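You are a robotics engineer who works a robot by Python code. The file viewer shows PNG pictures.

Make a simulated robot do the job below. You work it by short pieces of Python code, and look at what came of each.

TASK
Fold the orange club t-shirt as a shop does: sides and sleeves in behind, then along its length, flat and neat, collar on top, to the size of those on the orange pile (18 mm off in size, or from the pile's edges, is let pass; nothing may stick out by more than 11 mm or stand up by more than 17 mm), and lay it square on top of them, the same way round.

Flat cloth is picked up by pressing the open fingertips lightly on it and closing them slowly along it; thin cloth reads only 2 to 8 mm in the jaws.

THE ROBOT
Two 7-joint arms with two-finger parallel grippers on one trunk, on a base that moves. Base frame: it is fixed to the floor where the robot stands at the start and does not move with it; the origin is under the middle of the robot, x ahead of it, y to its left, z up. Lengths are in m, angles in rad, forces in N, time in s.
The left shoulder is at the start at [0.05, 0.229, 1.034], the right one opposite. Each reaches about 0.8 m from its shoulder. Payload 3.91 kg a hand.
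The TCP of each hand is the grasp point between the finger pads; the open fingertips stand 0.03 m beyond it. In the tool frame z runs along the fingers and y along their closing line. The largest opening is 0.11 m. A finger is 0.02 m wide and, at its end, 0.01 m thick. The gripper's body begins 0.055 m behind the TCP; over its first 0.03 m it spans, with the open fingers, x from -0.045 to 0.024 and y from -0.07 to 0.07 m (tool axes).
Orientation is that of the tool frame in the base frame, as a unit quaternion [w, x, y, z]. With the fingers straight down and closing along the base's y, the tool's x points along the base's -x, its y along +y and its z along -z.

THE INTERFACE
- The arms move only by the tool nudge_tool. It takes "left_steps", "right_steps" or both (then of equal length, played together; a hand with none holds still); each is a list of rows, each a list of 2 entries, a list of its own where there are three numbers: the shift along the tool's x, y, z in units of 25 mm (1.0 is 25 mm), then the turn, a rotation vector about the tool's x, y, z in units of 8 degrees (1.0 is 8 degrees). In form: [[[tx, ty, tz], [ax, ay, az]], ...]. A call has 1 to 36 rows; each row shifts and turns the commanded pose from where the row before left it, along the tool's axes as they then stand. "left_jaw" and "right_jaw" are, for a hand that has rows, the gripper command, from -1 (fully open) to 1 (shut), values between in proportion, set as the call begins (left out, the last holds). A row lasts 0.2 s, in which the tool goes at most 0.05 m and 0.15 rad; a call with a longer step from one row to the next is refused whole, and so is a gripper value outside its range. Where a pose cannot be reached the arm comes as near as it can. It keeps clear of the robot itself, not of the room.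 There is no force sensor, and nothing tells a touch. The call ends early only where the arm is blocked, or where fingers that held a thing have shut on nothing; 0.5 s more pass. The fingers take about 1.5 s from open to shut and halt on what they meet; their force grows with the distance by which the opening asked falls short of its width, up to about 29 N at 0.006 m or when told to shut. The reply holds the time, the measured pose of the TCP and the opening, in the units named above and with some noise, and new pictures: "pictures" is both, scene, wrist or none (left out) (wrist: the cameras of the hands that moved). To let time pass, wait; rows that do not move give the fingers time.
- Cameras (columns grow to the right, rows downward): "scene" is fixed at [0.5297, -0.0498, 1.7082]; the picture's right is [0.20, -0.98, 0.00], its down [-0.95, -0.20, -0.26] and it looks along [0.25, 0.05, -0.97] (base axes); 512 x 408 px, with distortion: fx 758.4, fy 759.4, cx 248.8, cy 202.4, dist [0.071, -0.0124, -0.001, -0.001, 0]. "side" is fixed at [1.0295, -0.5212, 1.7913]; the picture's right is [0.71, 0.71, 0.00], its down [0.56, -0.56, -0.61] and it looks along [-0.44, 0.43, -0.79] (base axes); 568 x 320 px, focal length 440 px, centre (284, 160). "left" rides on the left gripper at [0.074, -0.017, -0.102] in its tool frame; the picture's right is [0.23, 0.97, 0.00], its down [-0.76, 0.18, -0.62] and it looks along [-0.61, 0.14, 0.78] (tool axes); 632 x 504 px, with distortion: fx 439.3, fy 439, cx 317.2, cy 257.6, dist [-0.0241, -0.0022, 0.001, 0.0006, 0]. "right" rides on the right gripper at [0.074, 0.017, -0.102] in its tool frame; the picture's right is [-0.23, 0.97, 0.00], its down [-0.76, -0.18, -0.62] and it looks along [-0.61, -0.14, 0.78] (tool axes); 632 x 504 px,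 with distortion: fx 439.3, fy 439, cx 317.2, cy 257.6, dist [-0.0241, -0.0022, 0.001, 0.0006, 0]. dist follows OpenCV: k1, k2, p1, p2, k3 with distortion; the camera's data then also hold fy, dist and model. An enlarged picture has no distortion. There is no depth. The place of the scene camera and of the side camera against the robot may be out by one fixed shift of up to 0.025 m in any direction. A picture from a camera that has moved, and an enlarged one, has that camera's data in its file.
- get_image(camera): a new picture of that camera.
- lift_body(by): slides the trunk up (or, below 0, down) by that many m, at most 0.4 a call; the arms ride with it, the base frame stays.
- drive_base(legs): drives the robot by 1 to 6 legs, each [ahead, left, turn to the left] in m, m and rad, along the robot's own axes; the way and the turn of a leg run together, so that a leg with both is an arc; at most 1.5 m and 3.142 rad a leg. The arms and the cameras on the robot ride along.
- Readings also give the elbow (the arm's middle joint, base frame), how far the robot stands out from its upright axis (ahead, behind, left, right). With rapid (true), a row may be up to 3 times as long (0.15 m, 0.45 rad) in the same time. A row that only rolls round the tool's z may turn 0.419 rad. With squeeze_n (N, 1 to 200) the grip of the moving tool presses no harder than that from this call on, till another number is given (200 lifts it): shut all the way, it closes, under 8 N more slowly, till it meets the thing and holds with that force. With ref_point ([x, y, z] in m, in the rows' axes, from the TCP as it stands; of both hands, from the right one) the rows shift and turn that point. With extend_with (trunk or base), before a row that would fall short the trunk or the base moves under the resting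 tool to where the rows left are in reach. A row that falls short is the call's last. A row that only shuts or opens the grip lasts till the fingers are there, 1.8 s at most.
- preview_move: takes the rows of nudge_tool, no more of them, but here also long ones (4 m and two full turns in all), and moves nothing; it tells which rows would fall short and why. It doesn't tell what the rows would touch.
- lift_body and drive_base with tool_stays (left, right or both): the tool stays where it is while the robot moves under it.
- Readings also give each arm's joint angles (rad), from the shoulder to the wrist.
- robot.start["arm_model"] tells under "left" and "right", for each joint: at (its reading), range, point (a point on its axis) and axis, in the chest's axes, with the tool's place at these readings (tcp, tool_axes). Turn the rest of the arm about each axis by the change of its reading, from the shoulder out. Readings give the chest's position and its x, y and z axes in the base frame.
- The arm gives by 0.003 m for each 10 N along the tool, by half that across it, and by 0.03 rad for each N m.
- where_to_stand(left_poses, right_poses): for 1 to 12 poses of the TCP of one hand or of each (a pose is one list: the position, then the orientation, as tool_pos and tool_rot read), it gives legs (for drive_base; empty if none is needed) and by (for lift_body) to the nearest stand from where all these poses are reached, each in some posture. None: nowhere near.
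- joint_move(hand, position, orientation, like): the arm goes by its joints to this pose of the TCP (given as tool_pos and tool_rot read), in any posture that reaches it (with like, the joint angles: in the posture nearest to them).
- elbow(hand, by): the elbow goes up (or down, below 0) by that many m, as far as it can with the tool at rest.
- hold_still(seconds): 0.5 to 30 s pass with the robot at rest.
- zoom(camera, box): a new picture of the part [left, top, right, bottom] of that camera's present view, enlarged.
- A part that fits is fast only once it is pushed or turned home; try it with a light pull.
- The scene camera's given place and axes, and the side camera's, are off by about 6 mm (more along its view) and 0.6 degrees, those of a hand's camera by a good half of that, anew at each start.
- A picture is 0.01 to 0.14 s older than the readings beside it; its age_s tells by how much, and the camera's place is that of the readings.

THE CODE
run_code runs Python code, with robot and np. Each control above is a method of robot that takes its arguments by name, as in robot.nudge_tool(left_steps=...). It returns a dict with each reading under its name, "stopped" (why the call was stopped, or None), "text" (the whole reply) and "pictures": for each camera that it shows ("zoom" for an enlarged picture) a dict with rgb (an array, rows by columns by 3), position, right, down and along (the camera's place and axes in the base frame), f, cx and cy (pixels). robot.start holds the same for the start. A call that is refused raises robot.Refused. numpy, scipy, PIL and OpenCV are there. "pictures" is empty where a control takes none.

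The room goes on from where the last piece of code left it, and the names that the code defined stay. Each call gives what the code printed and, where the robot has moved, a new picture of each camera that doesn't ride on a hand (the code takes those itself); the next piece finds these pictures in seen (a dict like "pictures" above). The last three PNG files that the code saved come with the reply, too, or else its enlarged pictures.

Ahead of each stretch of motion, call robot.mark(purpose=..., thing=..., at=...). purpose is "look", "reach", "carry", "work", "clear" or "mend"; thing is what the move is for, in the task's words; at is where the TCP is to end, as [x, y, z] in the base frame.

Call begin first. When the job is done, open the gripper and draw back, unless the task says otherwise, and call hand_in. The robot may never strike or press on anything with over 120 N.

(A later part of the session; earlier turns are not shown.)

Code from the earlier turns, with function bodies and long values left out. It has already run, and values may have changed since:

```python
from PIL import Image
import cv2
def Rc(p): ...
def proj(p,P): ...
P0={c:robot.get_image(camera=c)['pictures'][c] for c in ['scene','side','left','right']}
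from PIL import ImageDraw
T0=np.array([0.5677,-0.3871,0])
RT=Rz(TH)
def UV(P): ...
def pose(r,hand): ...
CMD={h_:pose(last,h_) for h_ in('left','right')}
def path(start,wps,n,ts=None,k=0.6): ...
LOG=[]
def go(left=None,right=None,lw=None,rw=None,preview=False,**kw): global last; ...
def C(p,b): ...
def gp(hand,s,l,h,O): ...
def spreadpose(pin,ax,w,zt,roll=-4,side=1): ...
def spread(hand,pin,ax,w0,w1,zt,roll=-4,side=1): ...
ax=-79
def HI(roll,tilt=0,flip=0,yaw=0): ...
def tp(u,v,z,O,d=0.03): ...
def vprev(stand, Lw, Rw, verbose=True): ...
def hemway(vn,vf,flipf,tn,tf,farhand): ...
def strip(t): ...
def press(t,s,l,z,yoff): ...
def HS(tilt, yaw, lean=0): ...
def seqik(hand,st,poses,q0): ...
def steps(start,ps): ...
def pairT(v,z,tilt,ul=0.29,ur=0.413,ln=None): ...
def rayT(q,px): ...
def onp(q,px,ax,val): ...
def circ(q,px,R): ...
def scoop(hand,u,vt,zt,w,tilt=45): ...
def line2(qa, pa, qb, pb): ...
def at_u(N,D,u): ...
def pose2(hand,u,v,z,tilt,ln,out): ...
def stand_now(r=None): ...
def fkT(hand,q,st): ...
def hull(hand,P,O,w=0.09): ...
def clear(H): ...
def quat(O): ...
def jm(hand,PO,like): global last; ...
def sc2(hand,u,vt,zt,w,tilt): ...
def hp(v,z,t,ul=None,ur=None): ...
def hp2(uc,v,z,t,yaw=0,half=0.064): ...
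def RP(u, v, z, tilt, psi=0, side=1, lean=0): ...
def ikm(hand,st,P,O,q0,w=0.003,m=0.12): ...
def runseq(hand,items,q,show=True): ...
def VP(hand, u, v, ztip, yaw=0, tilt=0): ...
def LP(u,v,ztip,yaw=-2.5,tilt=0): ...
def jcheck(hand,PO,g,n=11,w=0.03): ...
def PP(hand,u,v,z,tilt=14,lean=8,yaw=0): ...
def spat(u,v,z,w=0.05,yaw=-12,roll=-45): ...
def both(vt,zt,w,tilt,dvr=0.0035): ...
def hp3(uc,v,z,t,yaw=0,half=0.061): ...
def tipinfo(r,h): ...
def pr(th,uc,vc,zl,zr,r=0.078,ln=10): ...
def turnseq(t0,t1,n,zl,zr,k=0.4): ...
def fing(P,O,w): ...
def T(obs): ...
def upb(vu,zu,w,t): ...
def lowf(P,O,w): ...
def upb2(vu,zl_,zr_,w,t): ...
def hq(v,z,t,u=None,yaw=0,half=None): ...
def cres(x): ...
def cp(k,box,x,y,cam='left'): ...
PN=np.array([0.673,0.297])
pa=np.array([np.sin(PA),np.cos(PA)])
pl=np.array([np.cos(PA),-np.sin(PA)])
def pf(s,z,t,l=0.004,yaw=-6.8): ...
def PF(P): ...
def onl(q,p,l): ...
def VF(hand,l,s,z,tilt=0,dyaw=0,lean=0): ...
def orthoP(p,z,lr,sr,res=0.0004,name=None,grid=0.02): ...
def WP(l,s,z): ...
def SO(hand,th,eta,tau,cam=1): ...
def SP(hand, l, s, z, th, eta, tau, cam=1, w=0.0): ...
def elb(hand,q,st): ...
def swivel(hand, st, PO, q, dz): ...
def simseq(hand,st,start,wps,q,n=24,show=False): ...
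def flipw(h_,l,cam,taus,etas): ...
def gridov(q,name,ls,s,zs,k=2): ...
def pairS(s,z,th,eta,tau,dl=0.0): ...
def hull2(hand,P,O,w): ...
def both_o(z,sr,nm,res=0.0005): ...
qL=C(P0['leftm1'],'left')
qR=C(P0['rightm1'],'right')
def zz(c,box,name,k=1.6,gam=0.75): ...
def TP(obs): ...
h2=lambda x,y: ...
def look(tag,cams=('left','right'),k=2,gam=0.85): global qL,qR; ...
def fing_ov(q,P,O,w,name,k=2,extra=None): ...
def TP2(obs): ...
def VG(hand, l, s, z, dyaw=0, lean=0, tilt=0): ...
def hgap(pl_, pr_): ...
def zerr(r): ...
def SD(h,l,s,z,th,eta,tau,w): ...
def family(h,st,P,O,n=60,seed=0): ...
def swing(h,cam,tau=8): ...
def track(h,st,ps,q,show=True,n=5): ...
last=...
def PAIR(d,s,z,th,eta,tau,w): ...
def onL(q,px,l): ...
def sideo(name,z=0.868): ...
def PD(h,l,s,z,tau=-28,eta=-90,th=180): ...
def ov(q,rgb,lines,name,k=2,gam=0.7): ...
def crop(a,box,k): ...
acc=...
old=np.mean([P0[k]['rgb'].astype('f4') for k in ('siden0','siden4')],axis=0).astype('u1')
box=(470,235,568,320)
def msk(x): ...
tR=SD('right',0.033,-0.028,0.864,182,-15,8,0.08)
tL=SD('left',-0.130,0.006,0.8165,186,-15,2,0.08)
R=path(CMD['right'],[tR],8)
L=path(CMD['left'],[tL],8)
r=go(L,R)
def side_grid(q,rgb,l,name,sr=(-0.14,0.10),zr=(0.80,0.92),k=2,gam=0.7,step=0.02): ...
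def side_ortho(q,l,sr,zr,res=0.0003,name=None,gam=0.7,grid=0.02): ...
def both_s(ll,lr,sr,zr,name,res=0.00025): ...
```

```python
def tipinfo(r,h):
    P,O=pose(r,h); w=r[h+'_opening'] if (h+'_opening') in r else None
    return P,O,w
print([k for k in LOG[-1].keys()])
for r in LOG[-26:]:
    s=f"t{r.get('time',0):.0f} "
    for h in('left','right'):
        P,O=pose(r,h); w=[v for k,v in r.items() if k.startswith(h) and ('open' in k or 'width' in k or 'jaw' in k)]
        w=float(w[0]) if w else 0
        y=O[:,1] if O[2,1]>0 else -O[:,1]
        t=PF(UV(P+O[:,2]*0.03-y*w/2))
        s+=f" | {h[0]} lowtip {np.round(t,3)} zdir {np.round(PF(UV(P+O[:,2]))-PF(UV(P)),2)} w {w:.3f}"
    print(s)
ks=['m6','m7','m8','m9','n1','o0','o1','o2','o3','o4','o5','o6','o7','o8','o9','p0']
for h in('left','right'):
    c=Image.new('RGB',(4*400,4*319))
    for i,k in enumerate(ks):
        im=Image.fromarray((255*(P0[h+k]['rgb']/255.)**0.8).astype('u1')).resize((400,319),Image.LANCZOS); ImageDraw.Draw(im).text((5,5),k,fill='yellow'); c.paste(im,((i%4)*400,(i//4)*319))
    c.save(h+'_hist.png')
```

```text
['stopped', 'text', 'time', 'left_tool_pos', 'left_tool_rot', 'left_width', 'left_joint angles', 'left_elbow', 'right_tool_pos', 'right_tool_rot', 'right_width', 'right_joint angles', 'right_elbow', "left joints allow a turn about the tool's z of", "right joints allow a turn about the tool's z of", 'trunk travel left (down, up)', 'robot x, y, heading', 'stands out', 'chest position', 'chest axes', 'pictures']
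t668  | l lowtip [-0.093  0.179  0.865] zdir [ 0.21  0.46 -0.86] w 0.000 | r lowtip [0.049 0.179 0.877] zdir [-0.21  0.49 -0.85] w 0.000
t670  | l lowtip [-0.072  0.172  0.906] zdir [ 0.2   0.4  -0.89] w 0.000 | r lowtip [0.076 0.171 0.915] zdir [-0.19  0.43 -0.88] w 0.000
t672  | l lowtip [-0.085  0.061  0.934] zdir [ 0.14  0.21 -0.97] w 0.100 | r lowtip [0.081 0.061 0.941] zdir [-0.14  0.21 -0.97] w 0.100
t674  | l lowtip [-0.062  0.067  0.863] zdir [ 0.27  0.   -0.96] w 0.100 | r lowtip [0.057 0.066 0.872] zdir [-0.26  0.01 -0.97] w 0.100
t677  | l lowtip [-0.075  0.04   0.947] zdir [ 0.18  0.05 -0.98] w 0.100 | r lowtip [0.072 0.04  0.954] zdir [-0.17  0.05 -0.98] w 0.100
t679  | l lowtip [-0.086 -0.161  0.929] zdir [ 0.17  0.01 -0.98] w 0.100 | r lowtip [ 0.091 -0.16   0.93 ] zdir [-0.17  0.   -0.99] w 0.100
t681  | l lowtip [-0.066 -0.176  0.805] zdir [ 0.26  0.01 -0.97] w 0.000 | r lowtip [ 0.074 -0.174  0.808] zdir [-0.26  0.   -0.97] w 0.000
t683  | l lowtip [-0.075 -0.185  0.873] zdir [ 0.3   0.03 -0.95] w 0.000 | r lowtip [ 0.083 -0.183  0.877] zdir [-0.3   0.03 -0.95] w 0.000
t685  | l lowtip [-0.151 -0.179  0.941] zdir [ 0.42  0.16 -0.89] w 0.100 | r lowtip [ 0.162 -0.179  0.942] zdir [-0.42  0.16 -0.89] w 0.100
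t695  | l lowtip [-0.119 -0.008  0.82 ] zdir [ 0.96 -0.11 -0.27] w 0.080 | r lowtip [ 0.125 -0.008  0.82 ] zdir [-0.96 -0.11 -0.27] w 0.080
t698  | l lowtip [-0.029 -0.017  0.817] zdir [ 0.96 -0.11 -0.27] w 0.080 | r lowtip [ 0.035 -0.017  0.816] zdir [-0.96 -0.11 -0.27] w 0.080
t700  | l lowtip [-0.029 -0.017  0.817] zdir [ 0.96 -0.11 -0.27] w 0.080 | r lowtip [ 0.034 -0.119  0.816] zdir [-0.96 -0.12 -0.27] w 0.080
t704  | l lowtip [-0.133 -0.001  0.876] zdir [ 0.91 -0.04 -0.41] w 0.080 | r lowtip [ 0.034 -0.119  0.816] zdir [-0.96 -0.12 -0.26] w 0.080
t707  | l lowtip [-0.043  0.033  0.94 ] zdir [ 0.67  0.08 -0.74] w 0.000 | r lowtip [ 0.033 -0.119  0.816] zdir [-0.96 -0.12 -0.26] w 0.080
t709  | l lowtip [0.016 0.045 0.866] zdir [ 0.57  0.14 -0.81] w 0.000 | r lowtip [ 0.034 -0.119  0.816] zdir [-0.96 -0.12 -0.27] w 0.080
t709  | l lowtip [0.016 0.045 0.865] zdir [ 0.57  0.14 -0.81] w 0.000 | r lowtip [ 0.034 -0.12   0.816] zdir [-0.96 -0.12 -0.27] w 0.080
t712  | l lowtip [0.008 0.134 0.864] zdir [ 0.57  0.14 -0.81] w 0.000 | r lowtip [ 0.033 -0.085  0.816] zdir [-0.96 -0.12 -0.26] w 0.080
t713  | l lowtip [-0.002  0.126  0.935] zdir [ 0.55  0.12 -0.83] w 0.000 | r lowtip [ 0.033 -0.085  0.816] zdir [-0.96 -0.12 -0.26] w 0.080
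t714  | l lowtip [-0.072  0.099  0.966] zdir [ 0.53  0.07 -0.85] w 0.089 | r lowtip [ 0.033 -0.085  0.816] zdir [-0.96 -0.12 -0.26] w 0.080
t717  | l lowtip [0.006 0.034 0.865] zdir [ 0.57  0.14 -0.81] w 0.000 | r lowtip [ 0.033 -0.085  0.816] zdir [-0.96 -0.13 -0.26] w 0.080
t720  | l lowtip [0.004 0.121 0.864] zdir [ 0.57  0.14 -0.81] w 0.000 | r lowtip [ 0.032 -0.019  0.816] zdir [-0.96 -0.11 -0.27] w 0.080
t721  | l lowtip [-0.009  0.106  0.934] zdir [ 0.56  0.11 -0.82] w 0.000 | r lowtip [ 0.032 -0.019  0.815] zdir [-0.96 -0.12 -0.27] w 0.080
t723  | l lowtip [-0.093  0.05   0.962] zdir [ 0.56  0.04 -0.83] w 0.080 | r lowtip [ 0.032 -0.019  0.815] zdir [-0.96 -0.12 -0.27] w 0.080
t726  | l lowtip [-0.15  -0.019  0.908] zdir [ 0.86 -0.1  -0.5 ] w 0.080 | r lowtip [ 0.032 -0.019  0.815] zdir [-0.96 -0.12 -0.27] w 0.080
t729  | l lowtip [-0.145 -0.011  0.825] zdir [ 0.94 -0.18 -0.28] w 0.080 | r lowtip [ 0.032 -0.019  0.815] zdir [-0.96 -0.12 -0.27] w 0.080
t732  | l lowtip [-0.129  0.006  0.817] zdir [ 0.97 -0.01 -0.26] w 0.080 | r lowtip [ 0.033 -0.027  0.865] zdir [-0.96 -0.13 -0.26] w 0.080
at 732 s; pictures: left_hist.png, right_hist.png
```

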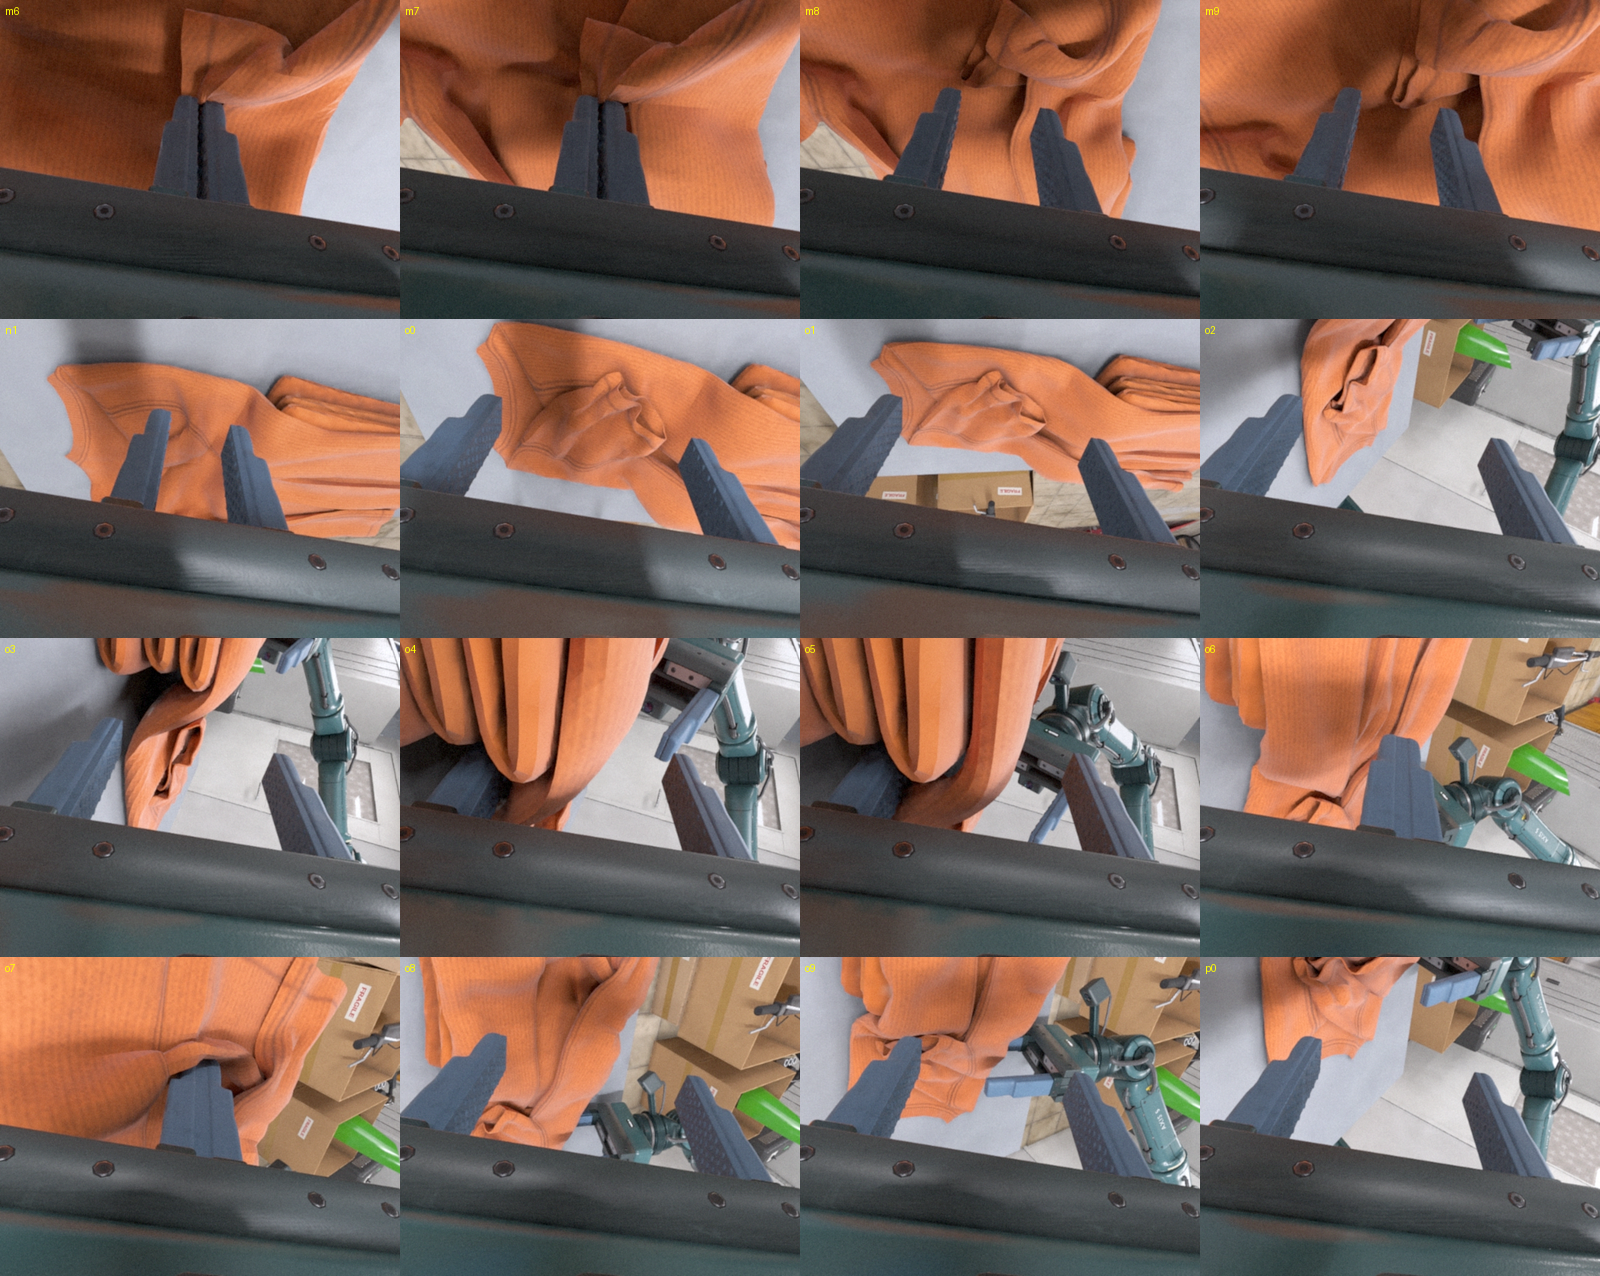

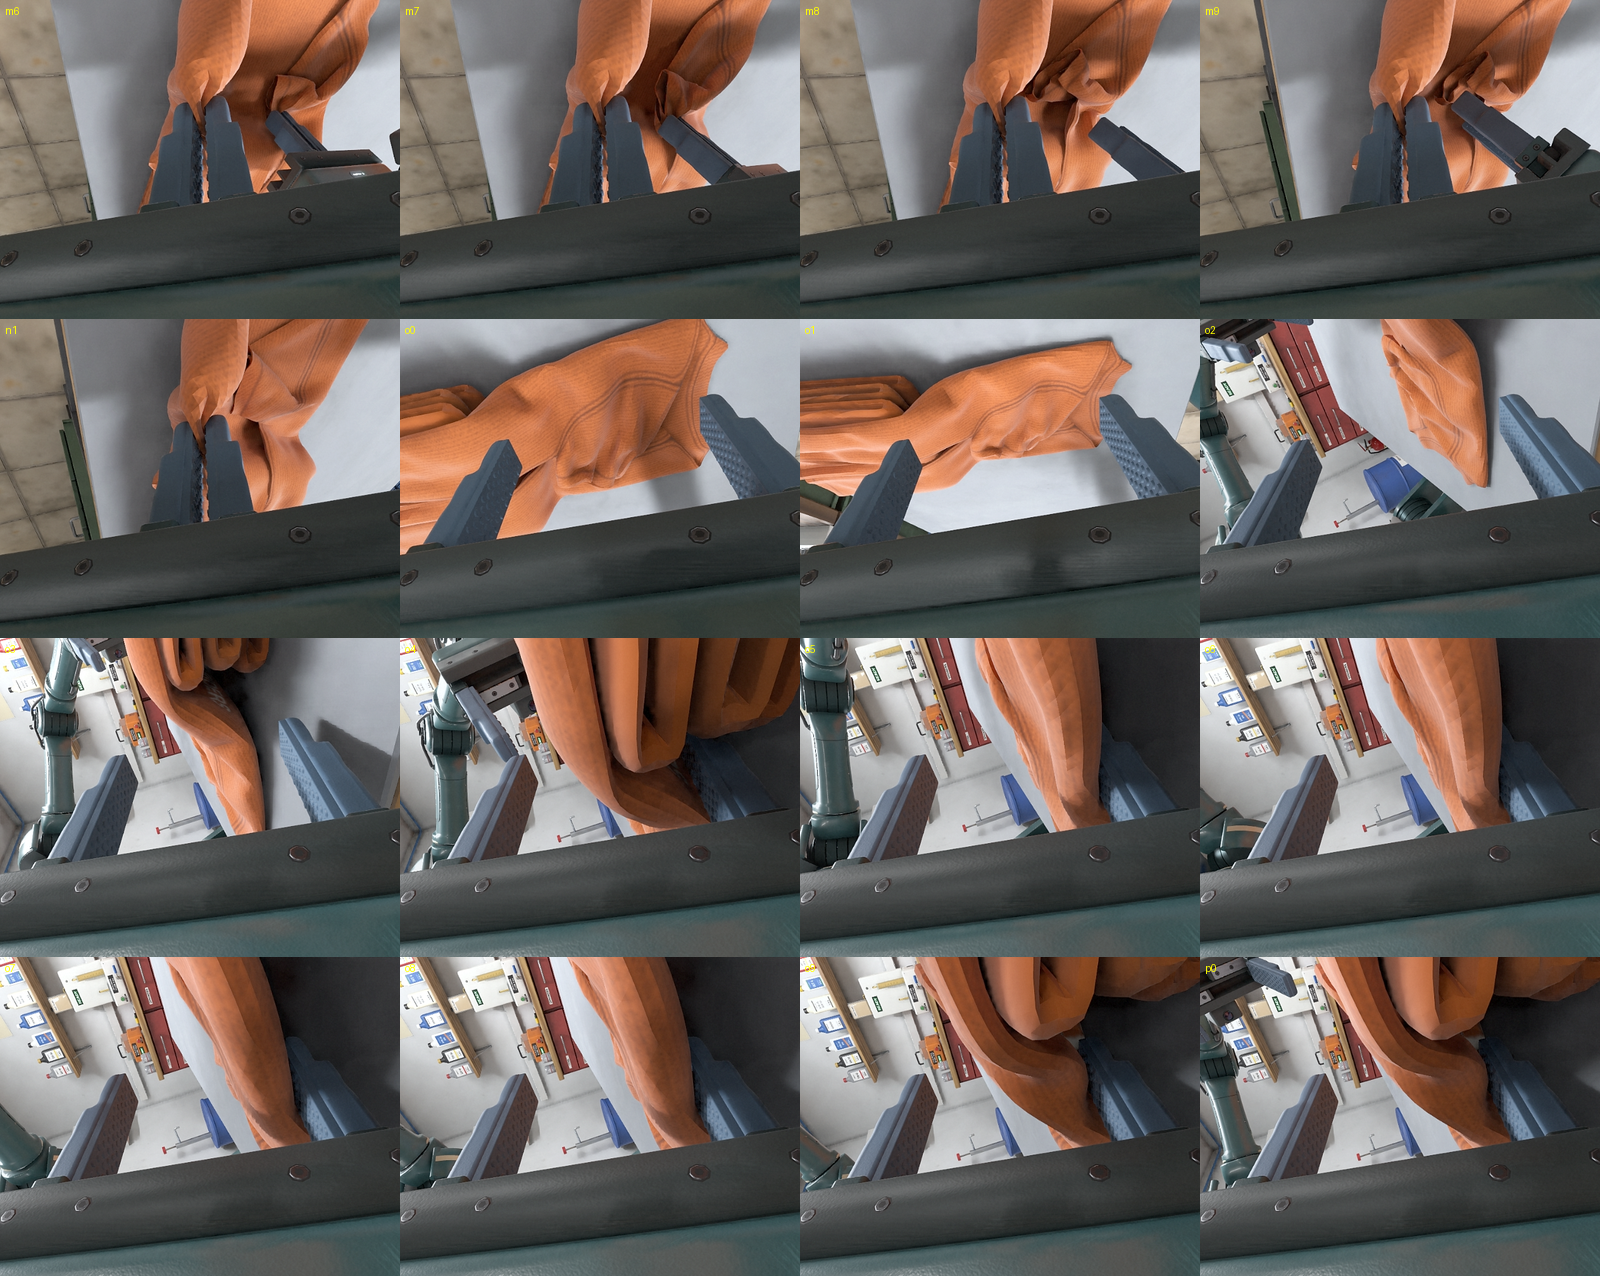

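```python
a=SD('left',-0.113,0.022,0.8135,202,-19,14,0.08)
b=SD('left',-0.086,0.016,0.8135,202,-19,14,0.08)
c=SD('left',-0.083,-0.004,0.822,200,-19,14,0.08)
for p in (a,b,c):
    H=hull2('left',*p,0.08); print(np.sort(H[:,2])[:5].round(4))
go(path(CMD['left'],[a,b,c],12),None,preview=True)
def ovf(q,poses,w,name,k=2):
    im=Image.fromarray((255*(q['rgb']/255.)**0.6).astype('u1')).resize((632*k,504*k),Image.LANCZOS); d=ImageDraw.Draw(im)
    for (P,O),col in zip(poses,['lime','cyan','yellow','magenta','white']):
        for sg in(-1,1):
            cc=np.array([P+O@np.array([x,sg*(w/2+y),0.03]) for x,y in((-.01,0),(.01,0),(.01,.01),(-.01,.01),(-.01,0))])
            d.line([tuple(p*k) for p in proj(q,cc)],fill=col,width=1)
    im.save(name); return im
b0=SD('left',-0.100,0.019,0.8135,202,-19,14,0.08)
im=ovf(qL,[CMD['left'],b0,b,c],0.08,'lo.png'); im.crop((200,0,800,450)).resize((1200,900),Image.LANCZOS).save('lo.png')
```

```text
[0.8018 0.8067 0.8076 0.8182 0.8268]
[0.8018 0.8067 0.8076 0.8182 0.8268]
[0.8105 0.8157 0.816  0.8274 0.8338]
every row is in reach
at 732 s; pictures: scene, side, lo.png
```

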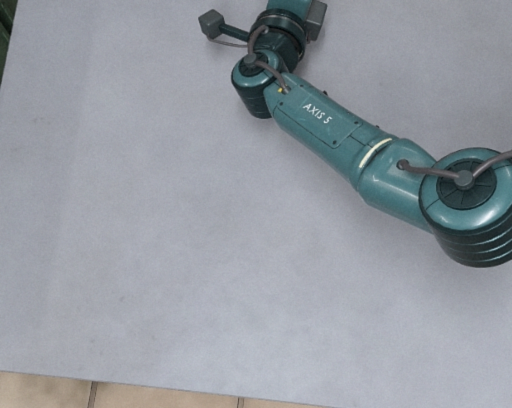

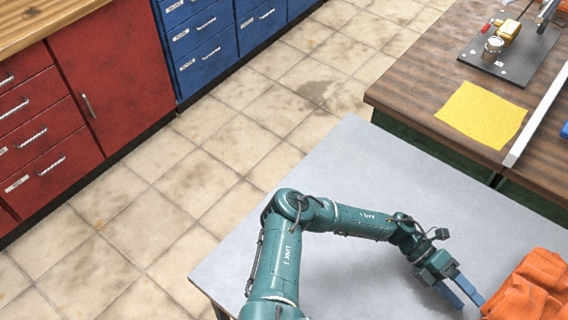

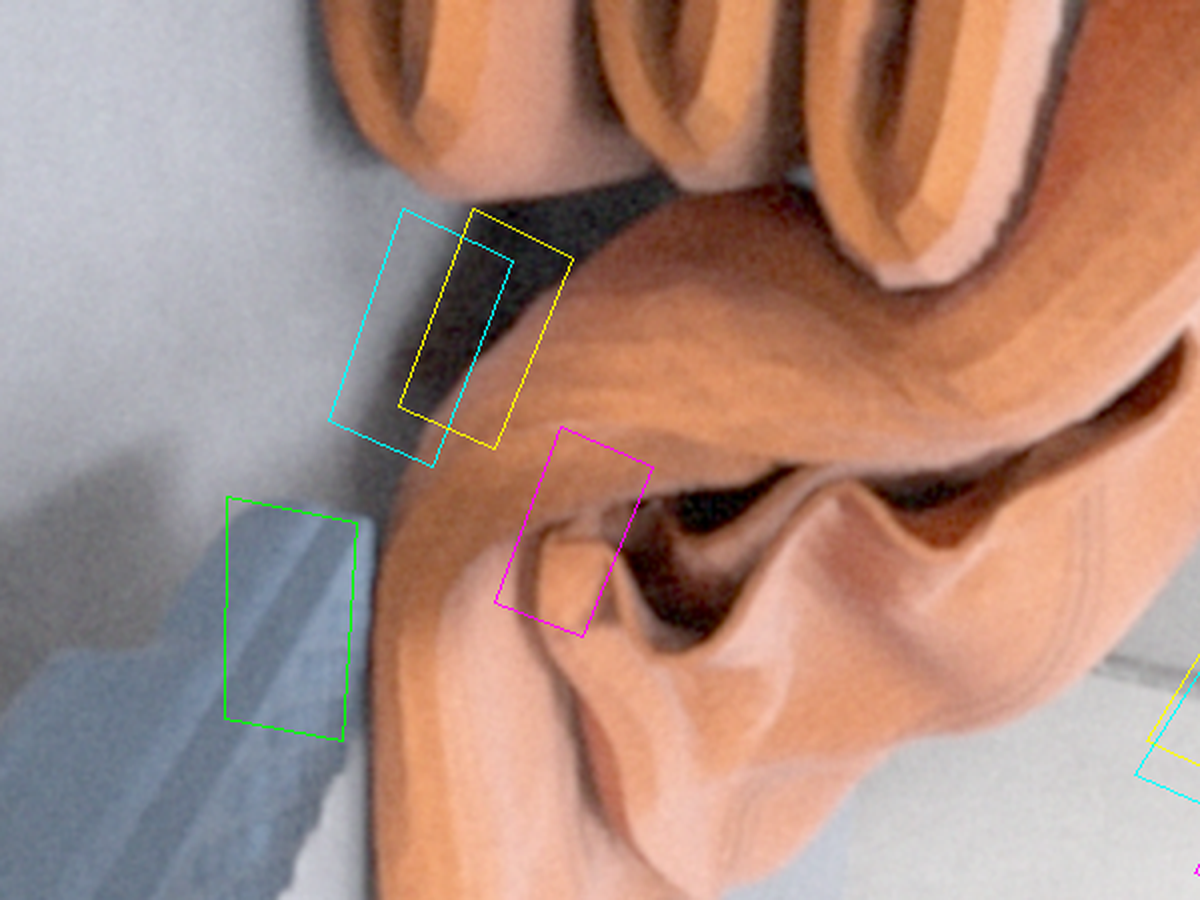

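```python
a=SD('left',-0.114,0.0235,0.8135,206,-20,14,0.08)
b=SD('left',-0.084,0.0155,0.8135,207,-20,14,0.08)
c=SD('left',-0.082,-0.008,0.824,200,-19,12,0.08)
print([hull2('left',*p,0.08)[:,2].min().round(4) for p in (a,b,c)])
L=path(CMD['left'],[a,b,c],16,ts=[0.36,0.7,1.0])
robot.mark(purpose='mend',thing='orange club t-shirt',at=[float(x) for x in c[0]])
r=go(L,None)
print(zerr(r))
look('a2')
both_s(-0.10,0.075,(-0.12,0.10),(0.78,0.93),'ss.png')
```

```text
[np.float64(0.8015), np.float64(0.8015), np.float64(0.8124)]
left uvz [0.5748 0.2933 0.8705] err mm [ 0.2  0.4 -0.2] rot 0.1 w 0.0803 q [ 1.26  0.75 -1.81  1.43 -0.25  0.78 -0.6 ]
right uvz [0.72   0.2653 0.9108] err mm [-0.2  0.9  0.4] rot 0.2 w 0.0801 q [ 1.35  0.66 -1.87  1.33 -0.1   0.99 -0.38]
t 735.6 stopped None chest [ 0.5614 -0.1912  1.1594]
["left joints allow a turn about the tool's z of: [2.793, -4.189]"]
{'left': -0.2, 'right': 0.4}
at 737 s; pictures: scene, side, left.png, right.png, ss.png
```

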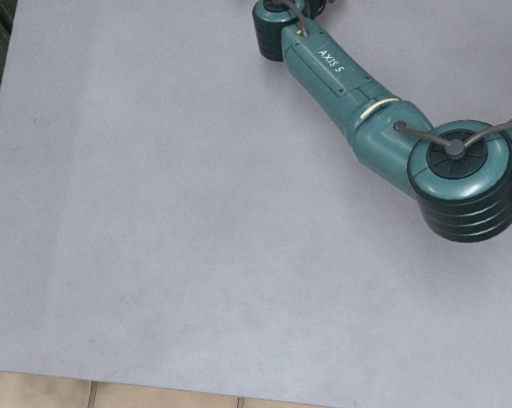

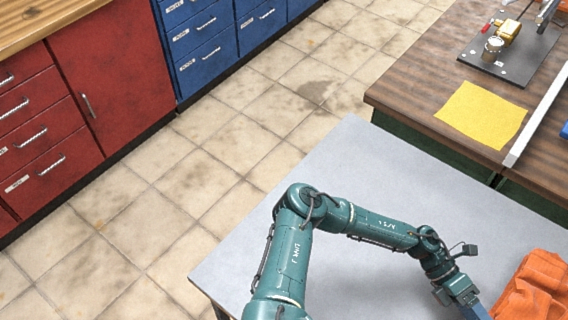

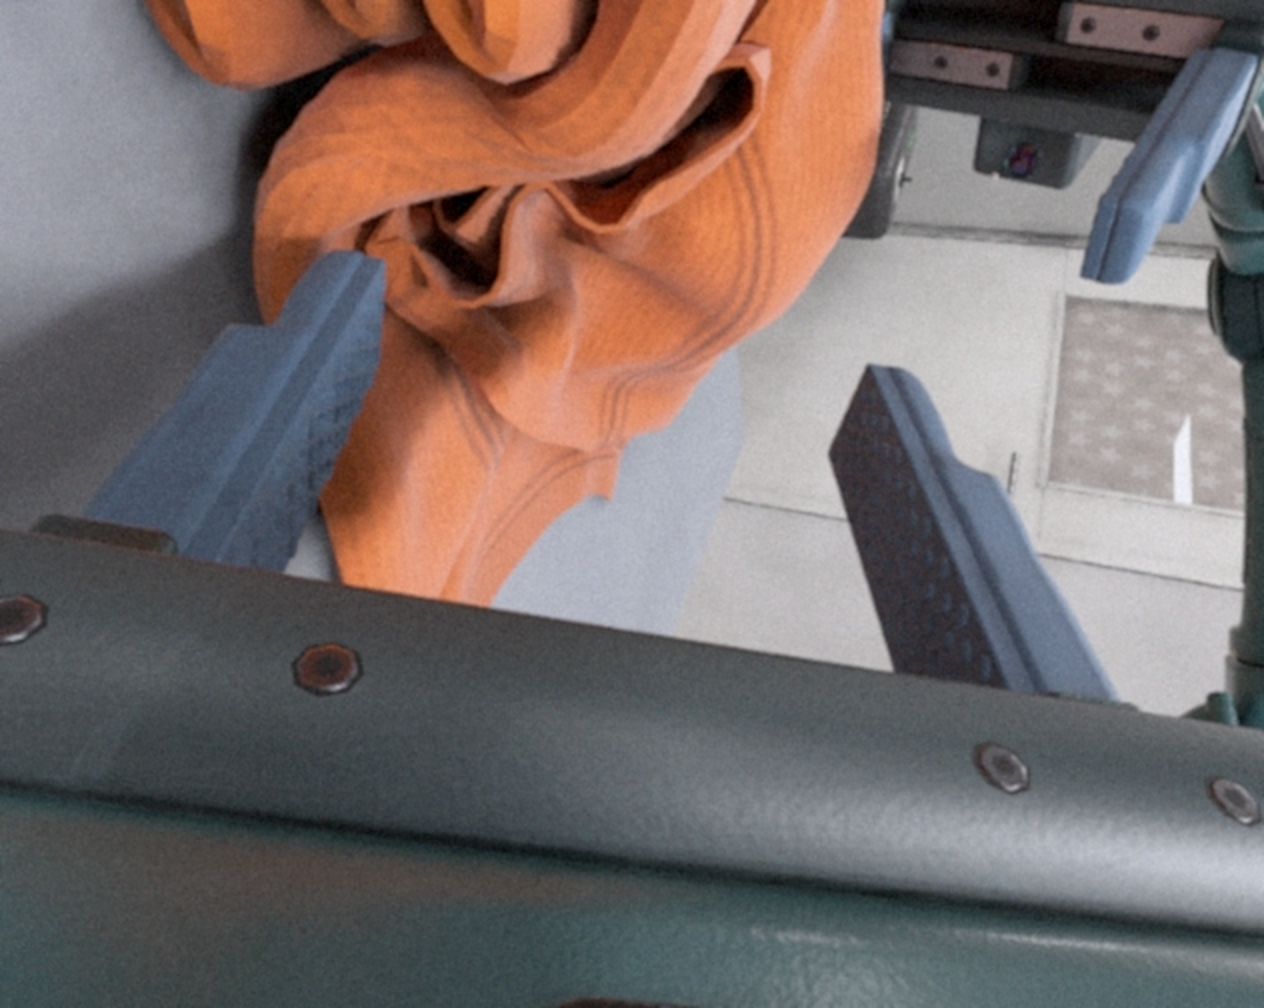

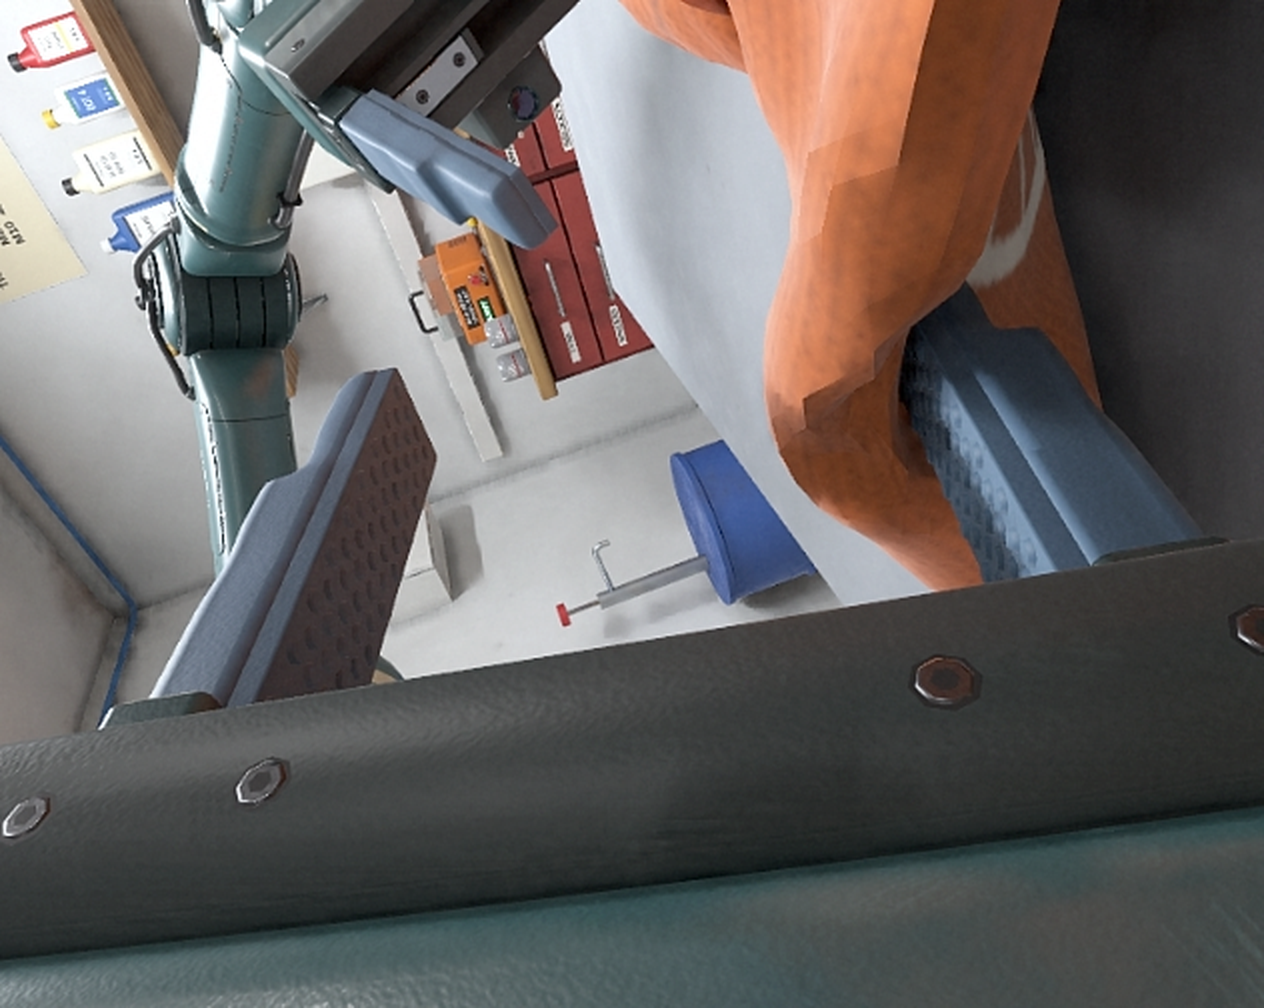

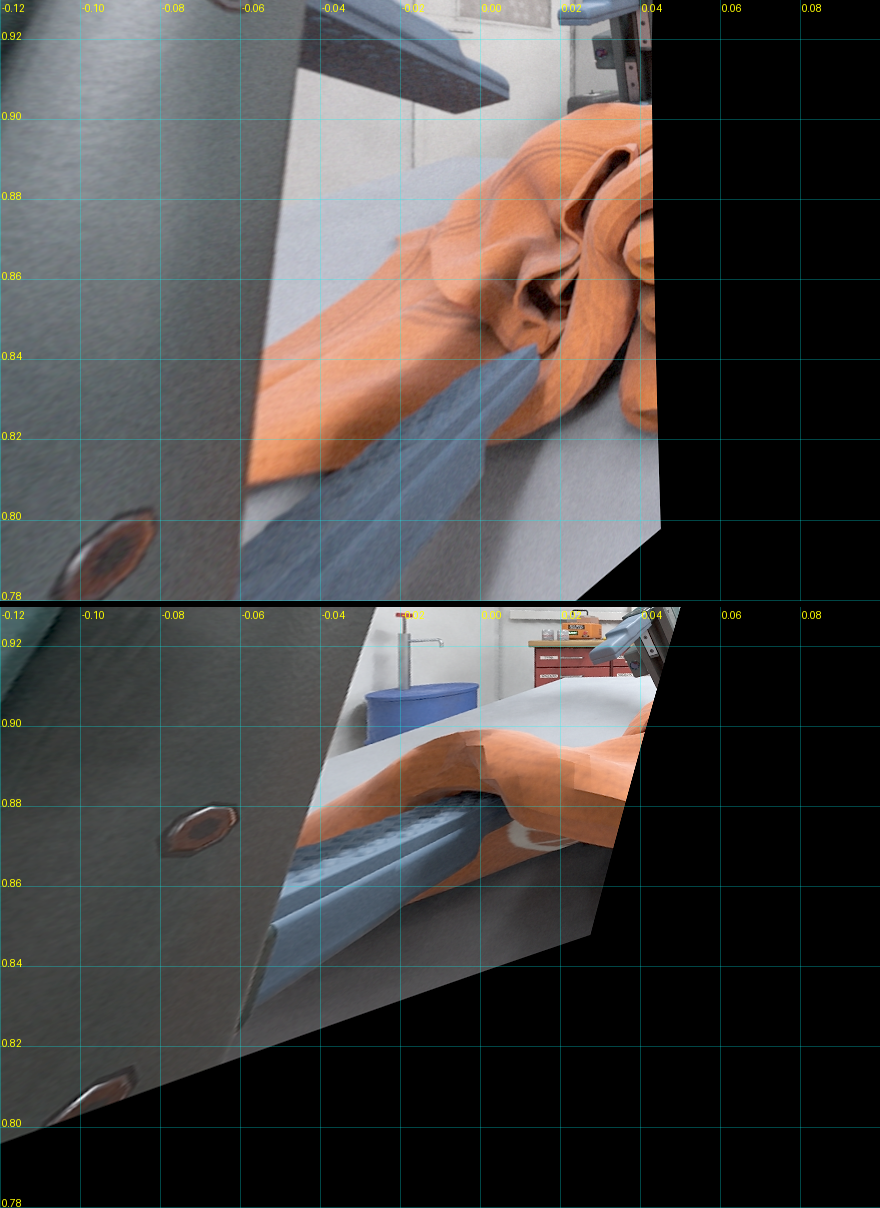

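```python
orthoP(qL,0.805,(-0.14,0.14),(-0.18,0.06),0.0003,'oo.png')
qa1=C(P0['lefta1'],'left')
print('right collar tip',TP2([(qa1,h2(541,498)),(qL,h2(610,499))]), onp(qL,h2(610,499),2,0.805))
print('neck centre',onp(qL,h2(520,545),2,0.804), onp(qL,h2(492,603),2,0.804))
print('left edge',[onp(qL,h2(*p),2,0.803).round(3) for p in ((255,250),(322,500),(342,583))])
```

```text
right collar tip (array([ 0.0349, -0.158 ,  0.7975]), [0.0005, 0.0005]) [0.67335461 0.15052701 0.805     ]
neck centre [0.62222631 0.1901366  0.804     ] [0.60259587 0.18887079 0.804     ]
left edge [array([0.592, 0.312, 0.803]), array([0.576, 0.265, 0.803]), array([0.569, 0.246, 0.803])]
at 737 s; pictures: oo.png
```

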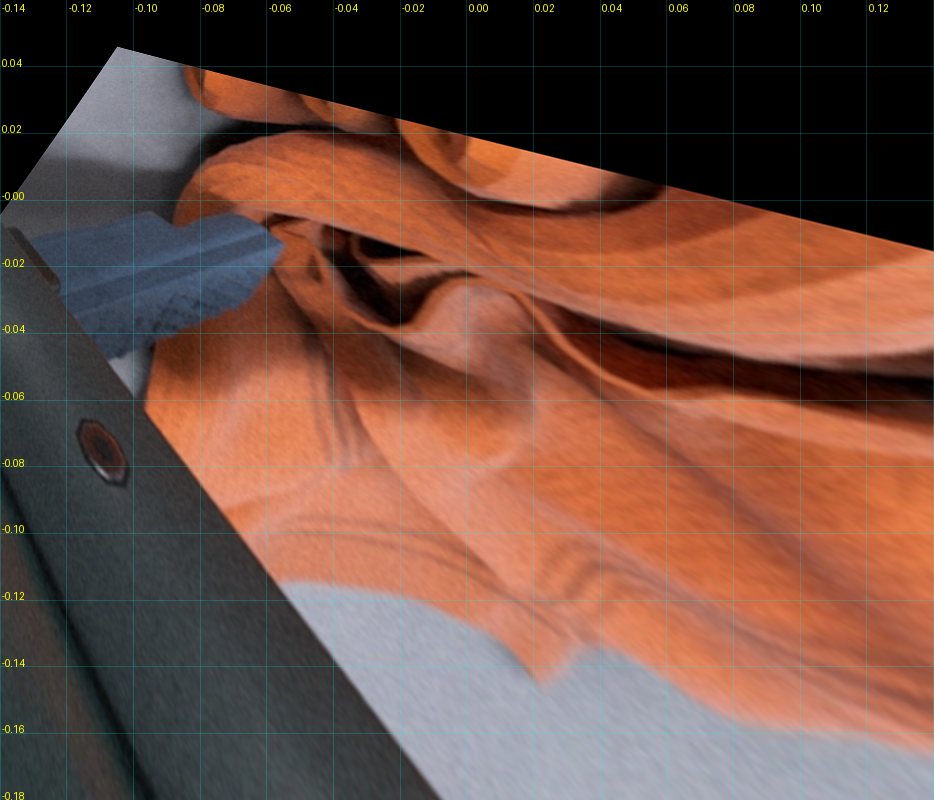

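```python
acc2=np.mean([robot.get_image(camera='side')['pictures']['side']['rgb'].astype('f4') for i in range(4)],axis=0).astype('u1')
b=crop(acc2,box,7); bb=np.array(b).copy()
for src,col in((old,(0,255,0)),(acc,(0,0,255))):
    cs,_=cv2.findContours(msk(np.array(crop(src,box,7))),cv2.RETR_EXTERNAL,cv2.CHAIN_APPROX_NONE); cv2.drawContours(bb,cs,-1,col,1)
Image.fromarray(bb).resize((bb.shape[1]*2,bb.shape[0]*2),Image.LANCZOS).save('cmp2.png')
q=C(robot.zoom(camera='side',box=[468,220,568,320])['pictures']['zoom'],'side'); orthoP(q,0.868,(-0.16,0.06),(-0.02,0.28),0.0004,'so.png')
```

```text
at 740 s; pictures: cmp2.png, so.png
```

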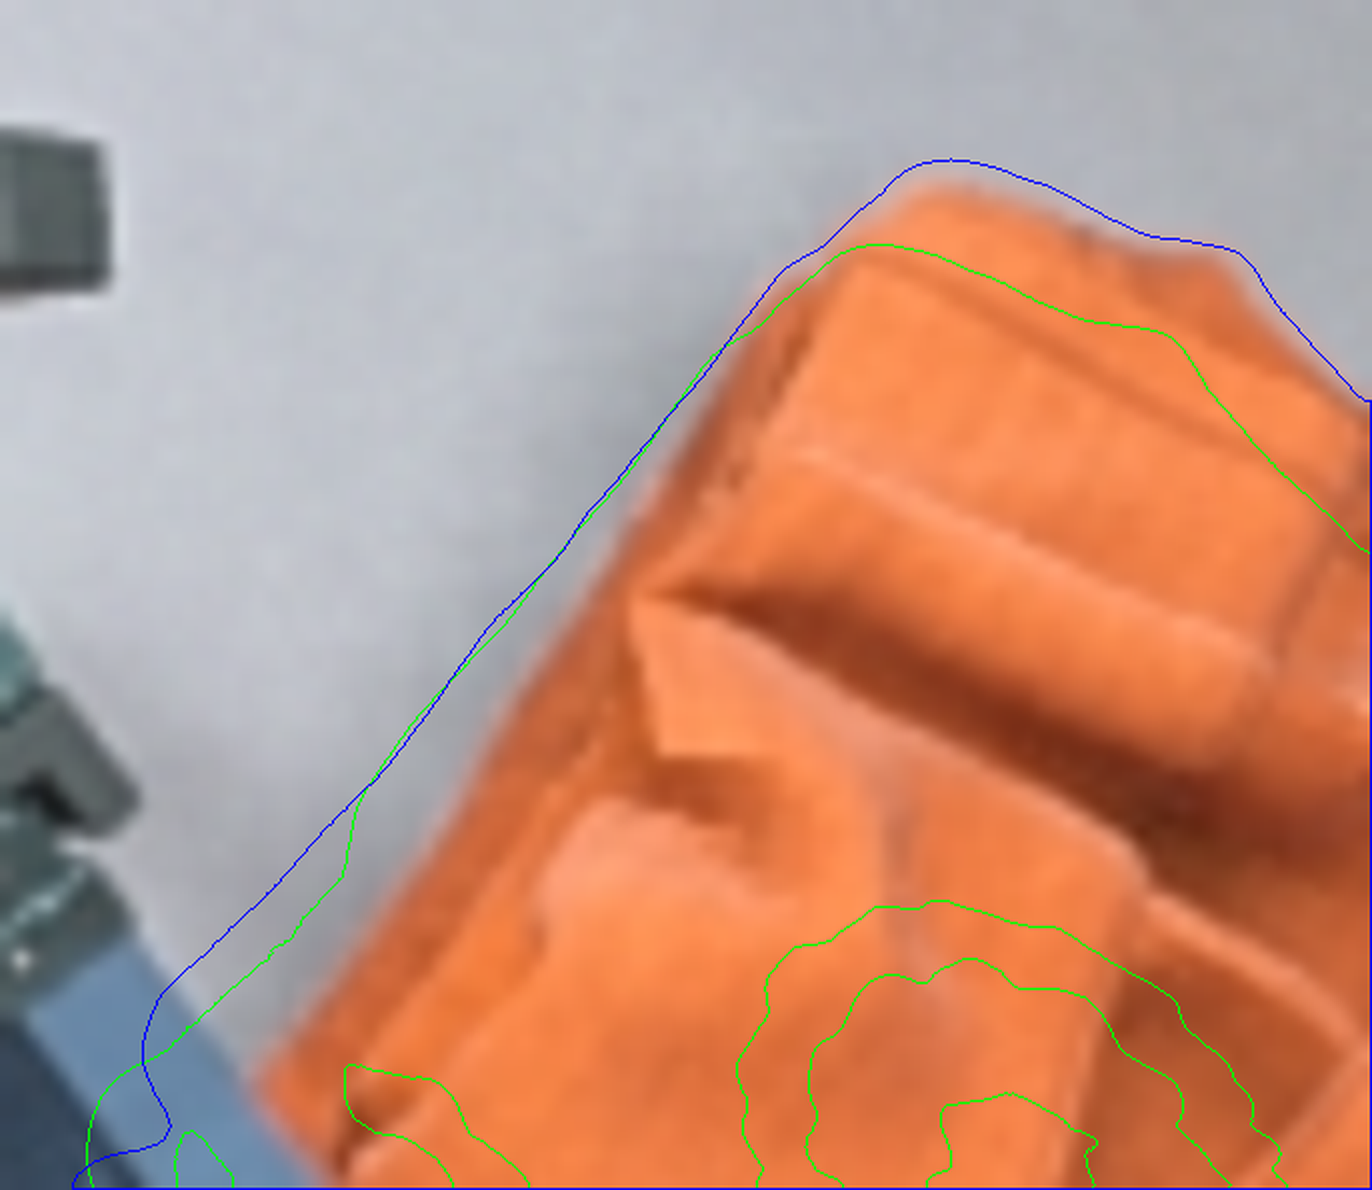

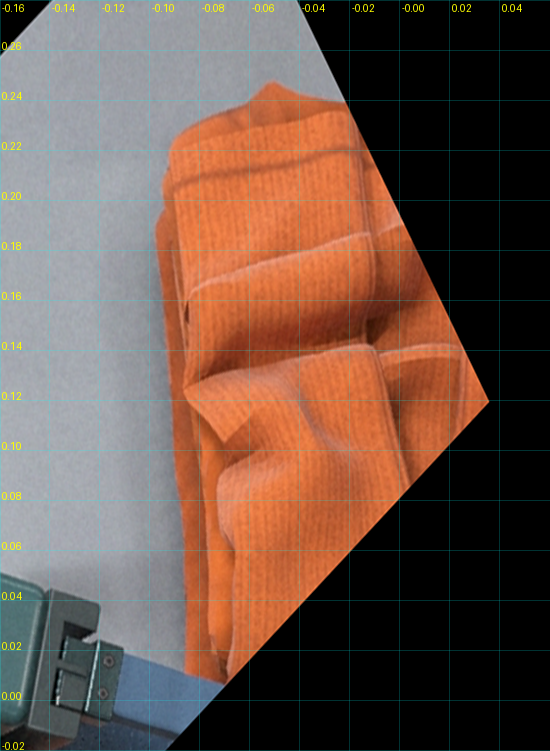

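```python
qS=C(robot.get_image(camera='side')['pictures']['side'],'side')
def edge_pts(a,k=8):
    x=a.astype('f4'); d=cv2.resize(x[...,0]-x[...,2],None,fx=k,fy=k,interpolation=cv2.INTER_CUBIC)
    m=(d>45).astype('u1'); m[:220*k]=0; m[:,:465*k]=0
    cs,_=cv2.findContours(m,cv2.RETR_EXTERNAL,cv2.CHAIN_APPROX_NONE); c=max(cs,key=len)[:,0,:].astype(float)
    c=(c+0.5)/k-0.5; return c[(c[:,0]<566)&(c[:,1]<318)]
def toP(q,pts,z): return np.array([PF(onp(q,p,2,z))[:2] for p in pts])
import matplotlib; matplotlib.use('Agg'); import matplotlib.pyplot as plt
fig,ax=plt.subplots(1,2,figsize=(12,8))
srcs=[('orig',P0['side2']['rgb'],'g'),('n0',P0['siden0']['rgb'],'lime'),('slid',acc,'b'),('now',acc2,'r')]
for j,z in enumerate((0.812,0.858)):
    for nm,a,col in srcs:
        p=toP(qS,edge_pts(a)[::4],z); ax[j].plot(p[:,0],p[:,1],'.',ms=1,color=col,label=nm)
    ax[j].set_aspect('equal'); ax[j].grid(); ax[j].set_title(str(z)); ax[j].legend()
plt.tight_layout(); plt.savefig('sil.png',dpi=100)
print(PF(UV(np.array(last['chest position']))), last['stands out'], last['trunk travel left (down, up)'])
```

```text
Traceback (most recent call last):
  File "code352", line 8, in <module>
    import matplotlib; matplotlib.use('Agg'); import matplotlib.pyplot as plt
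    ^^^^^^^^^^^^^^^^^
ModuleNotFoundError: No module named 'matplotlib'
at 740 s; pictures: none, as the robot has not moved
```

```python
def plot2(sets,lr,sr,res=0.0004,grid=0.02):
    I=Image.new('RGB',(int((lr[1]-lr[0])/res),int((sr[1]-sr[0])/res)),'white'); d=ImageDraw.Draw(I)
    for g in np.arange(np.ceil(sr[0]/grid)*grid,sr[1],grid):
        r=(sr[1]-g)/res; d.line([(0,r),(I.width,r)],fill=(220,220,220)); d.text((2,r-10),f'{g:.2f}',fill='black')
    for g in np.arange(np.ceil(lr[0]/grid)*grid,lr[1],grid):
        r=(g-lr[0])/res; d.line([(r,0),(r,I.height)],fill=(220,220,220)); d.text((r+2,2),f'{g:.2f}',fill='black')
    for p,col in sets:
        for x,y in p: d.point(((x-lr[0])/res,(sr[1]-y)/res),fill=col)
    return I
srcs=[('orig',P0['side2']['rgb'],'green'),('n0',P0['siden0']['rgb'],'lime'),('slid',acc,'blue'),('now',acc2,'red')]
ims=[plot2([(toP(qS,edge_pts(a),z),col) for nm,a,col in srcs],(-0.14,0.06),(-0.02,0.30)) for z in (0.812,0.858)]
c=Image.new('RGB',(ims[0].width*2,ims[0].height)); c.paste(ims[0],(0,0)); c.paste(ims[1],(ims[0].width,0)); c.save('sil.png')
print(PF(UV(np.array(last['chest position']))), last['stands out'], last['trunk travel left (down, up)'])
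```

```text
[-0.03997995 -0.49923201  1.1594    ] [0.6, 0.3, 0.49, 0.47] [-0.379, 0.124]
at 740 s; pictures: sil.png
```

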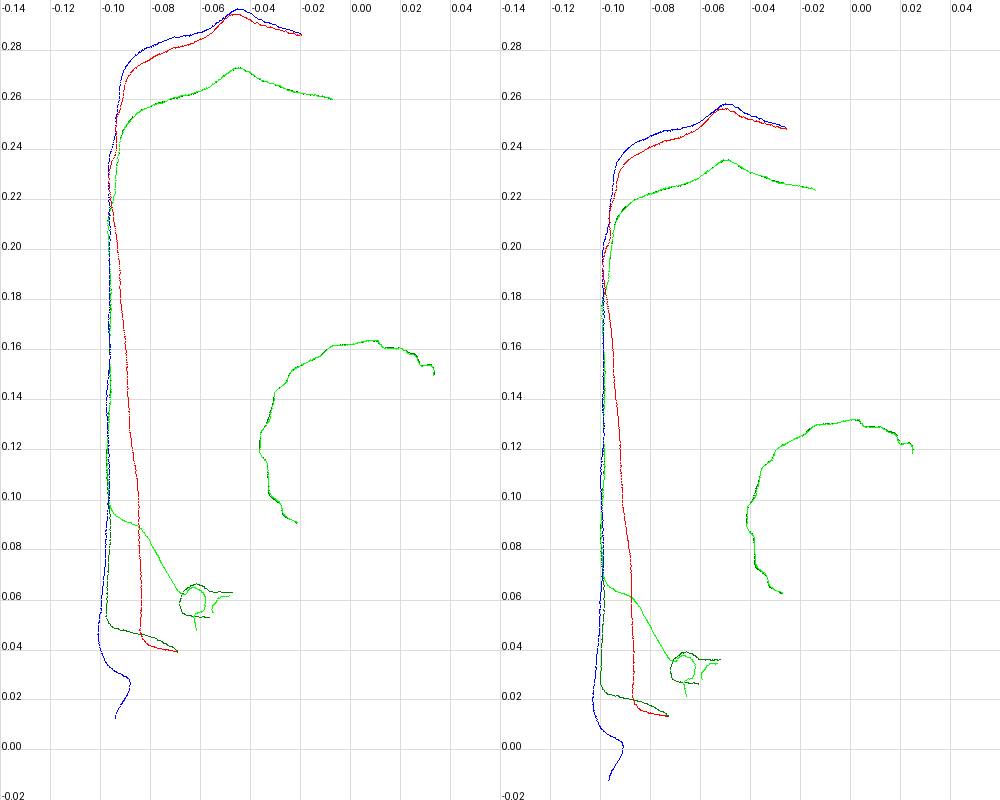

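```python
u1=SD('left',-0.095,-0.02,0.842,194,-25,11,0.06)
u2=PD('left',-0.066,-0.058,0.845,tau=8,eta=-46)
u3=PD('left',-0.056,-0.060,0.8115,tau=8,eta=-48)
tR=SD('right',0.047,-0.026,0.8165,186,-15,8,0.08)
L=path(CMD['left'],[u1,u2,u3],14); R=path(CMD['right'],[tR],10)+[tR]*4
print(min(hgap(a,b) for a,b in zip(L,R)))
go(L,R,preview=True)
robot.mark(purpose='mend',thing='orange club t-shirt',at=[float(x) for x in u3[0]])
r=go(L,R,lw=0.0)
print(zerr(r))
look('a3')
```

```text
0.08
every row is in reach
left uvz [0.59   0.2535 0.8344] err mm [0.1 0.8 0.8] rot 0.3 w 0.0 q [ 1.63  0.55 -2.28  1.6  -0.47  0.52  0.17]
right uvz [0.7332 0.2617 0.863 ] err mm [-0.6  0.5 -0. ] rot 0.3 w 0.0801 q [ 1.23  0.64 -1.84  1.23 -0.13  1.02 -0.53]
t 742.8 stopped None chest [ 0.5612 -0.1912  1.1594]
["left joints allow a turn about the tool's z of: [3.665, -3.142]", "right joints allow a turn about the tool's z of: [3.84, -2.793]"]
{'left': 0.8, 'right': -0.0}
at 744 s; pictures: scene, side, left.png, right.png
```

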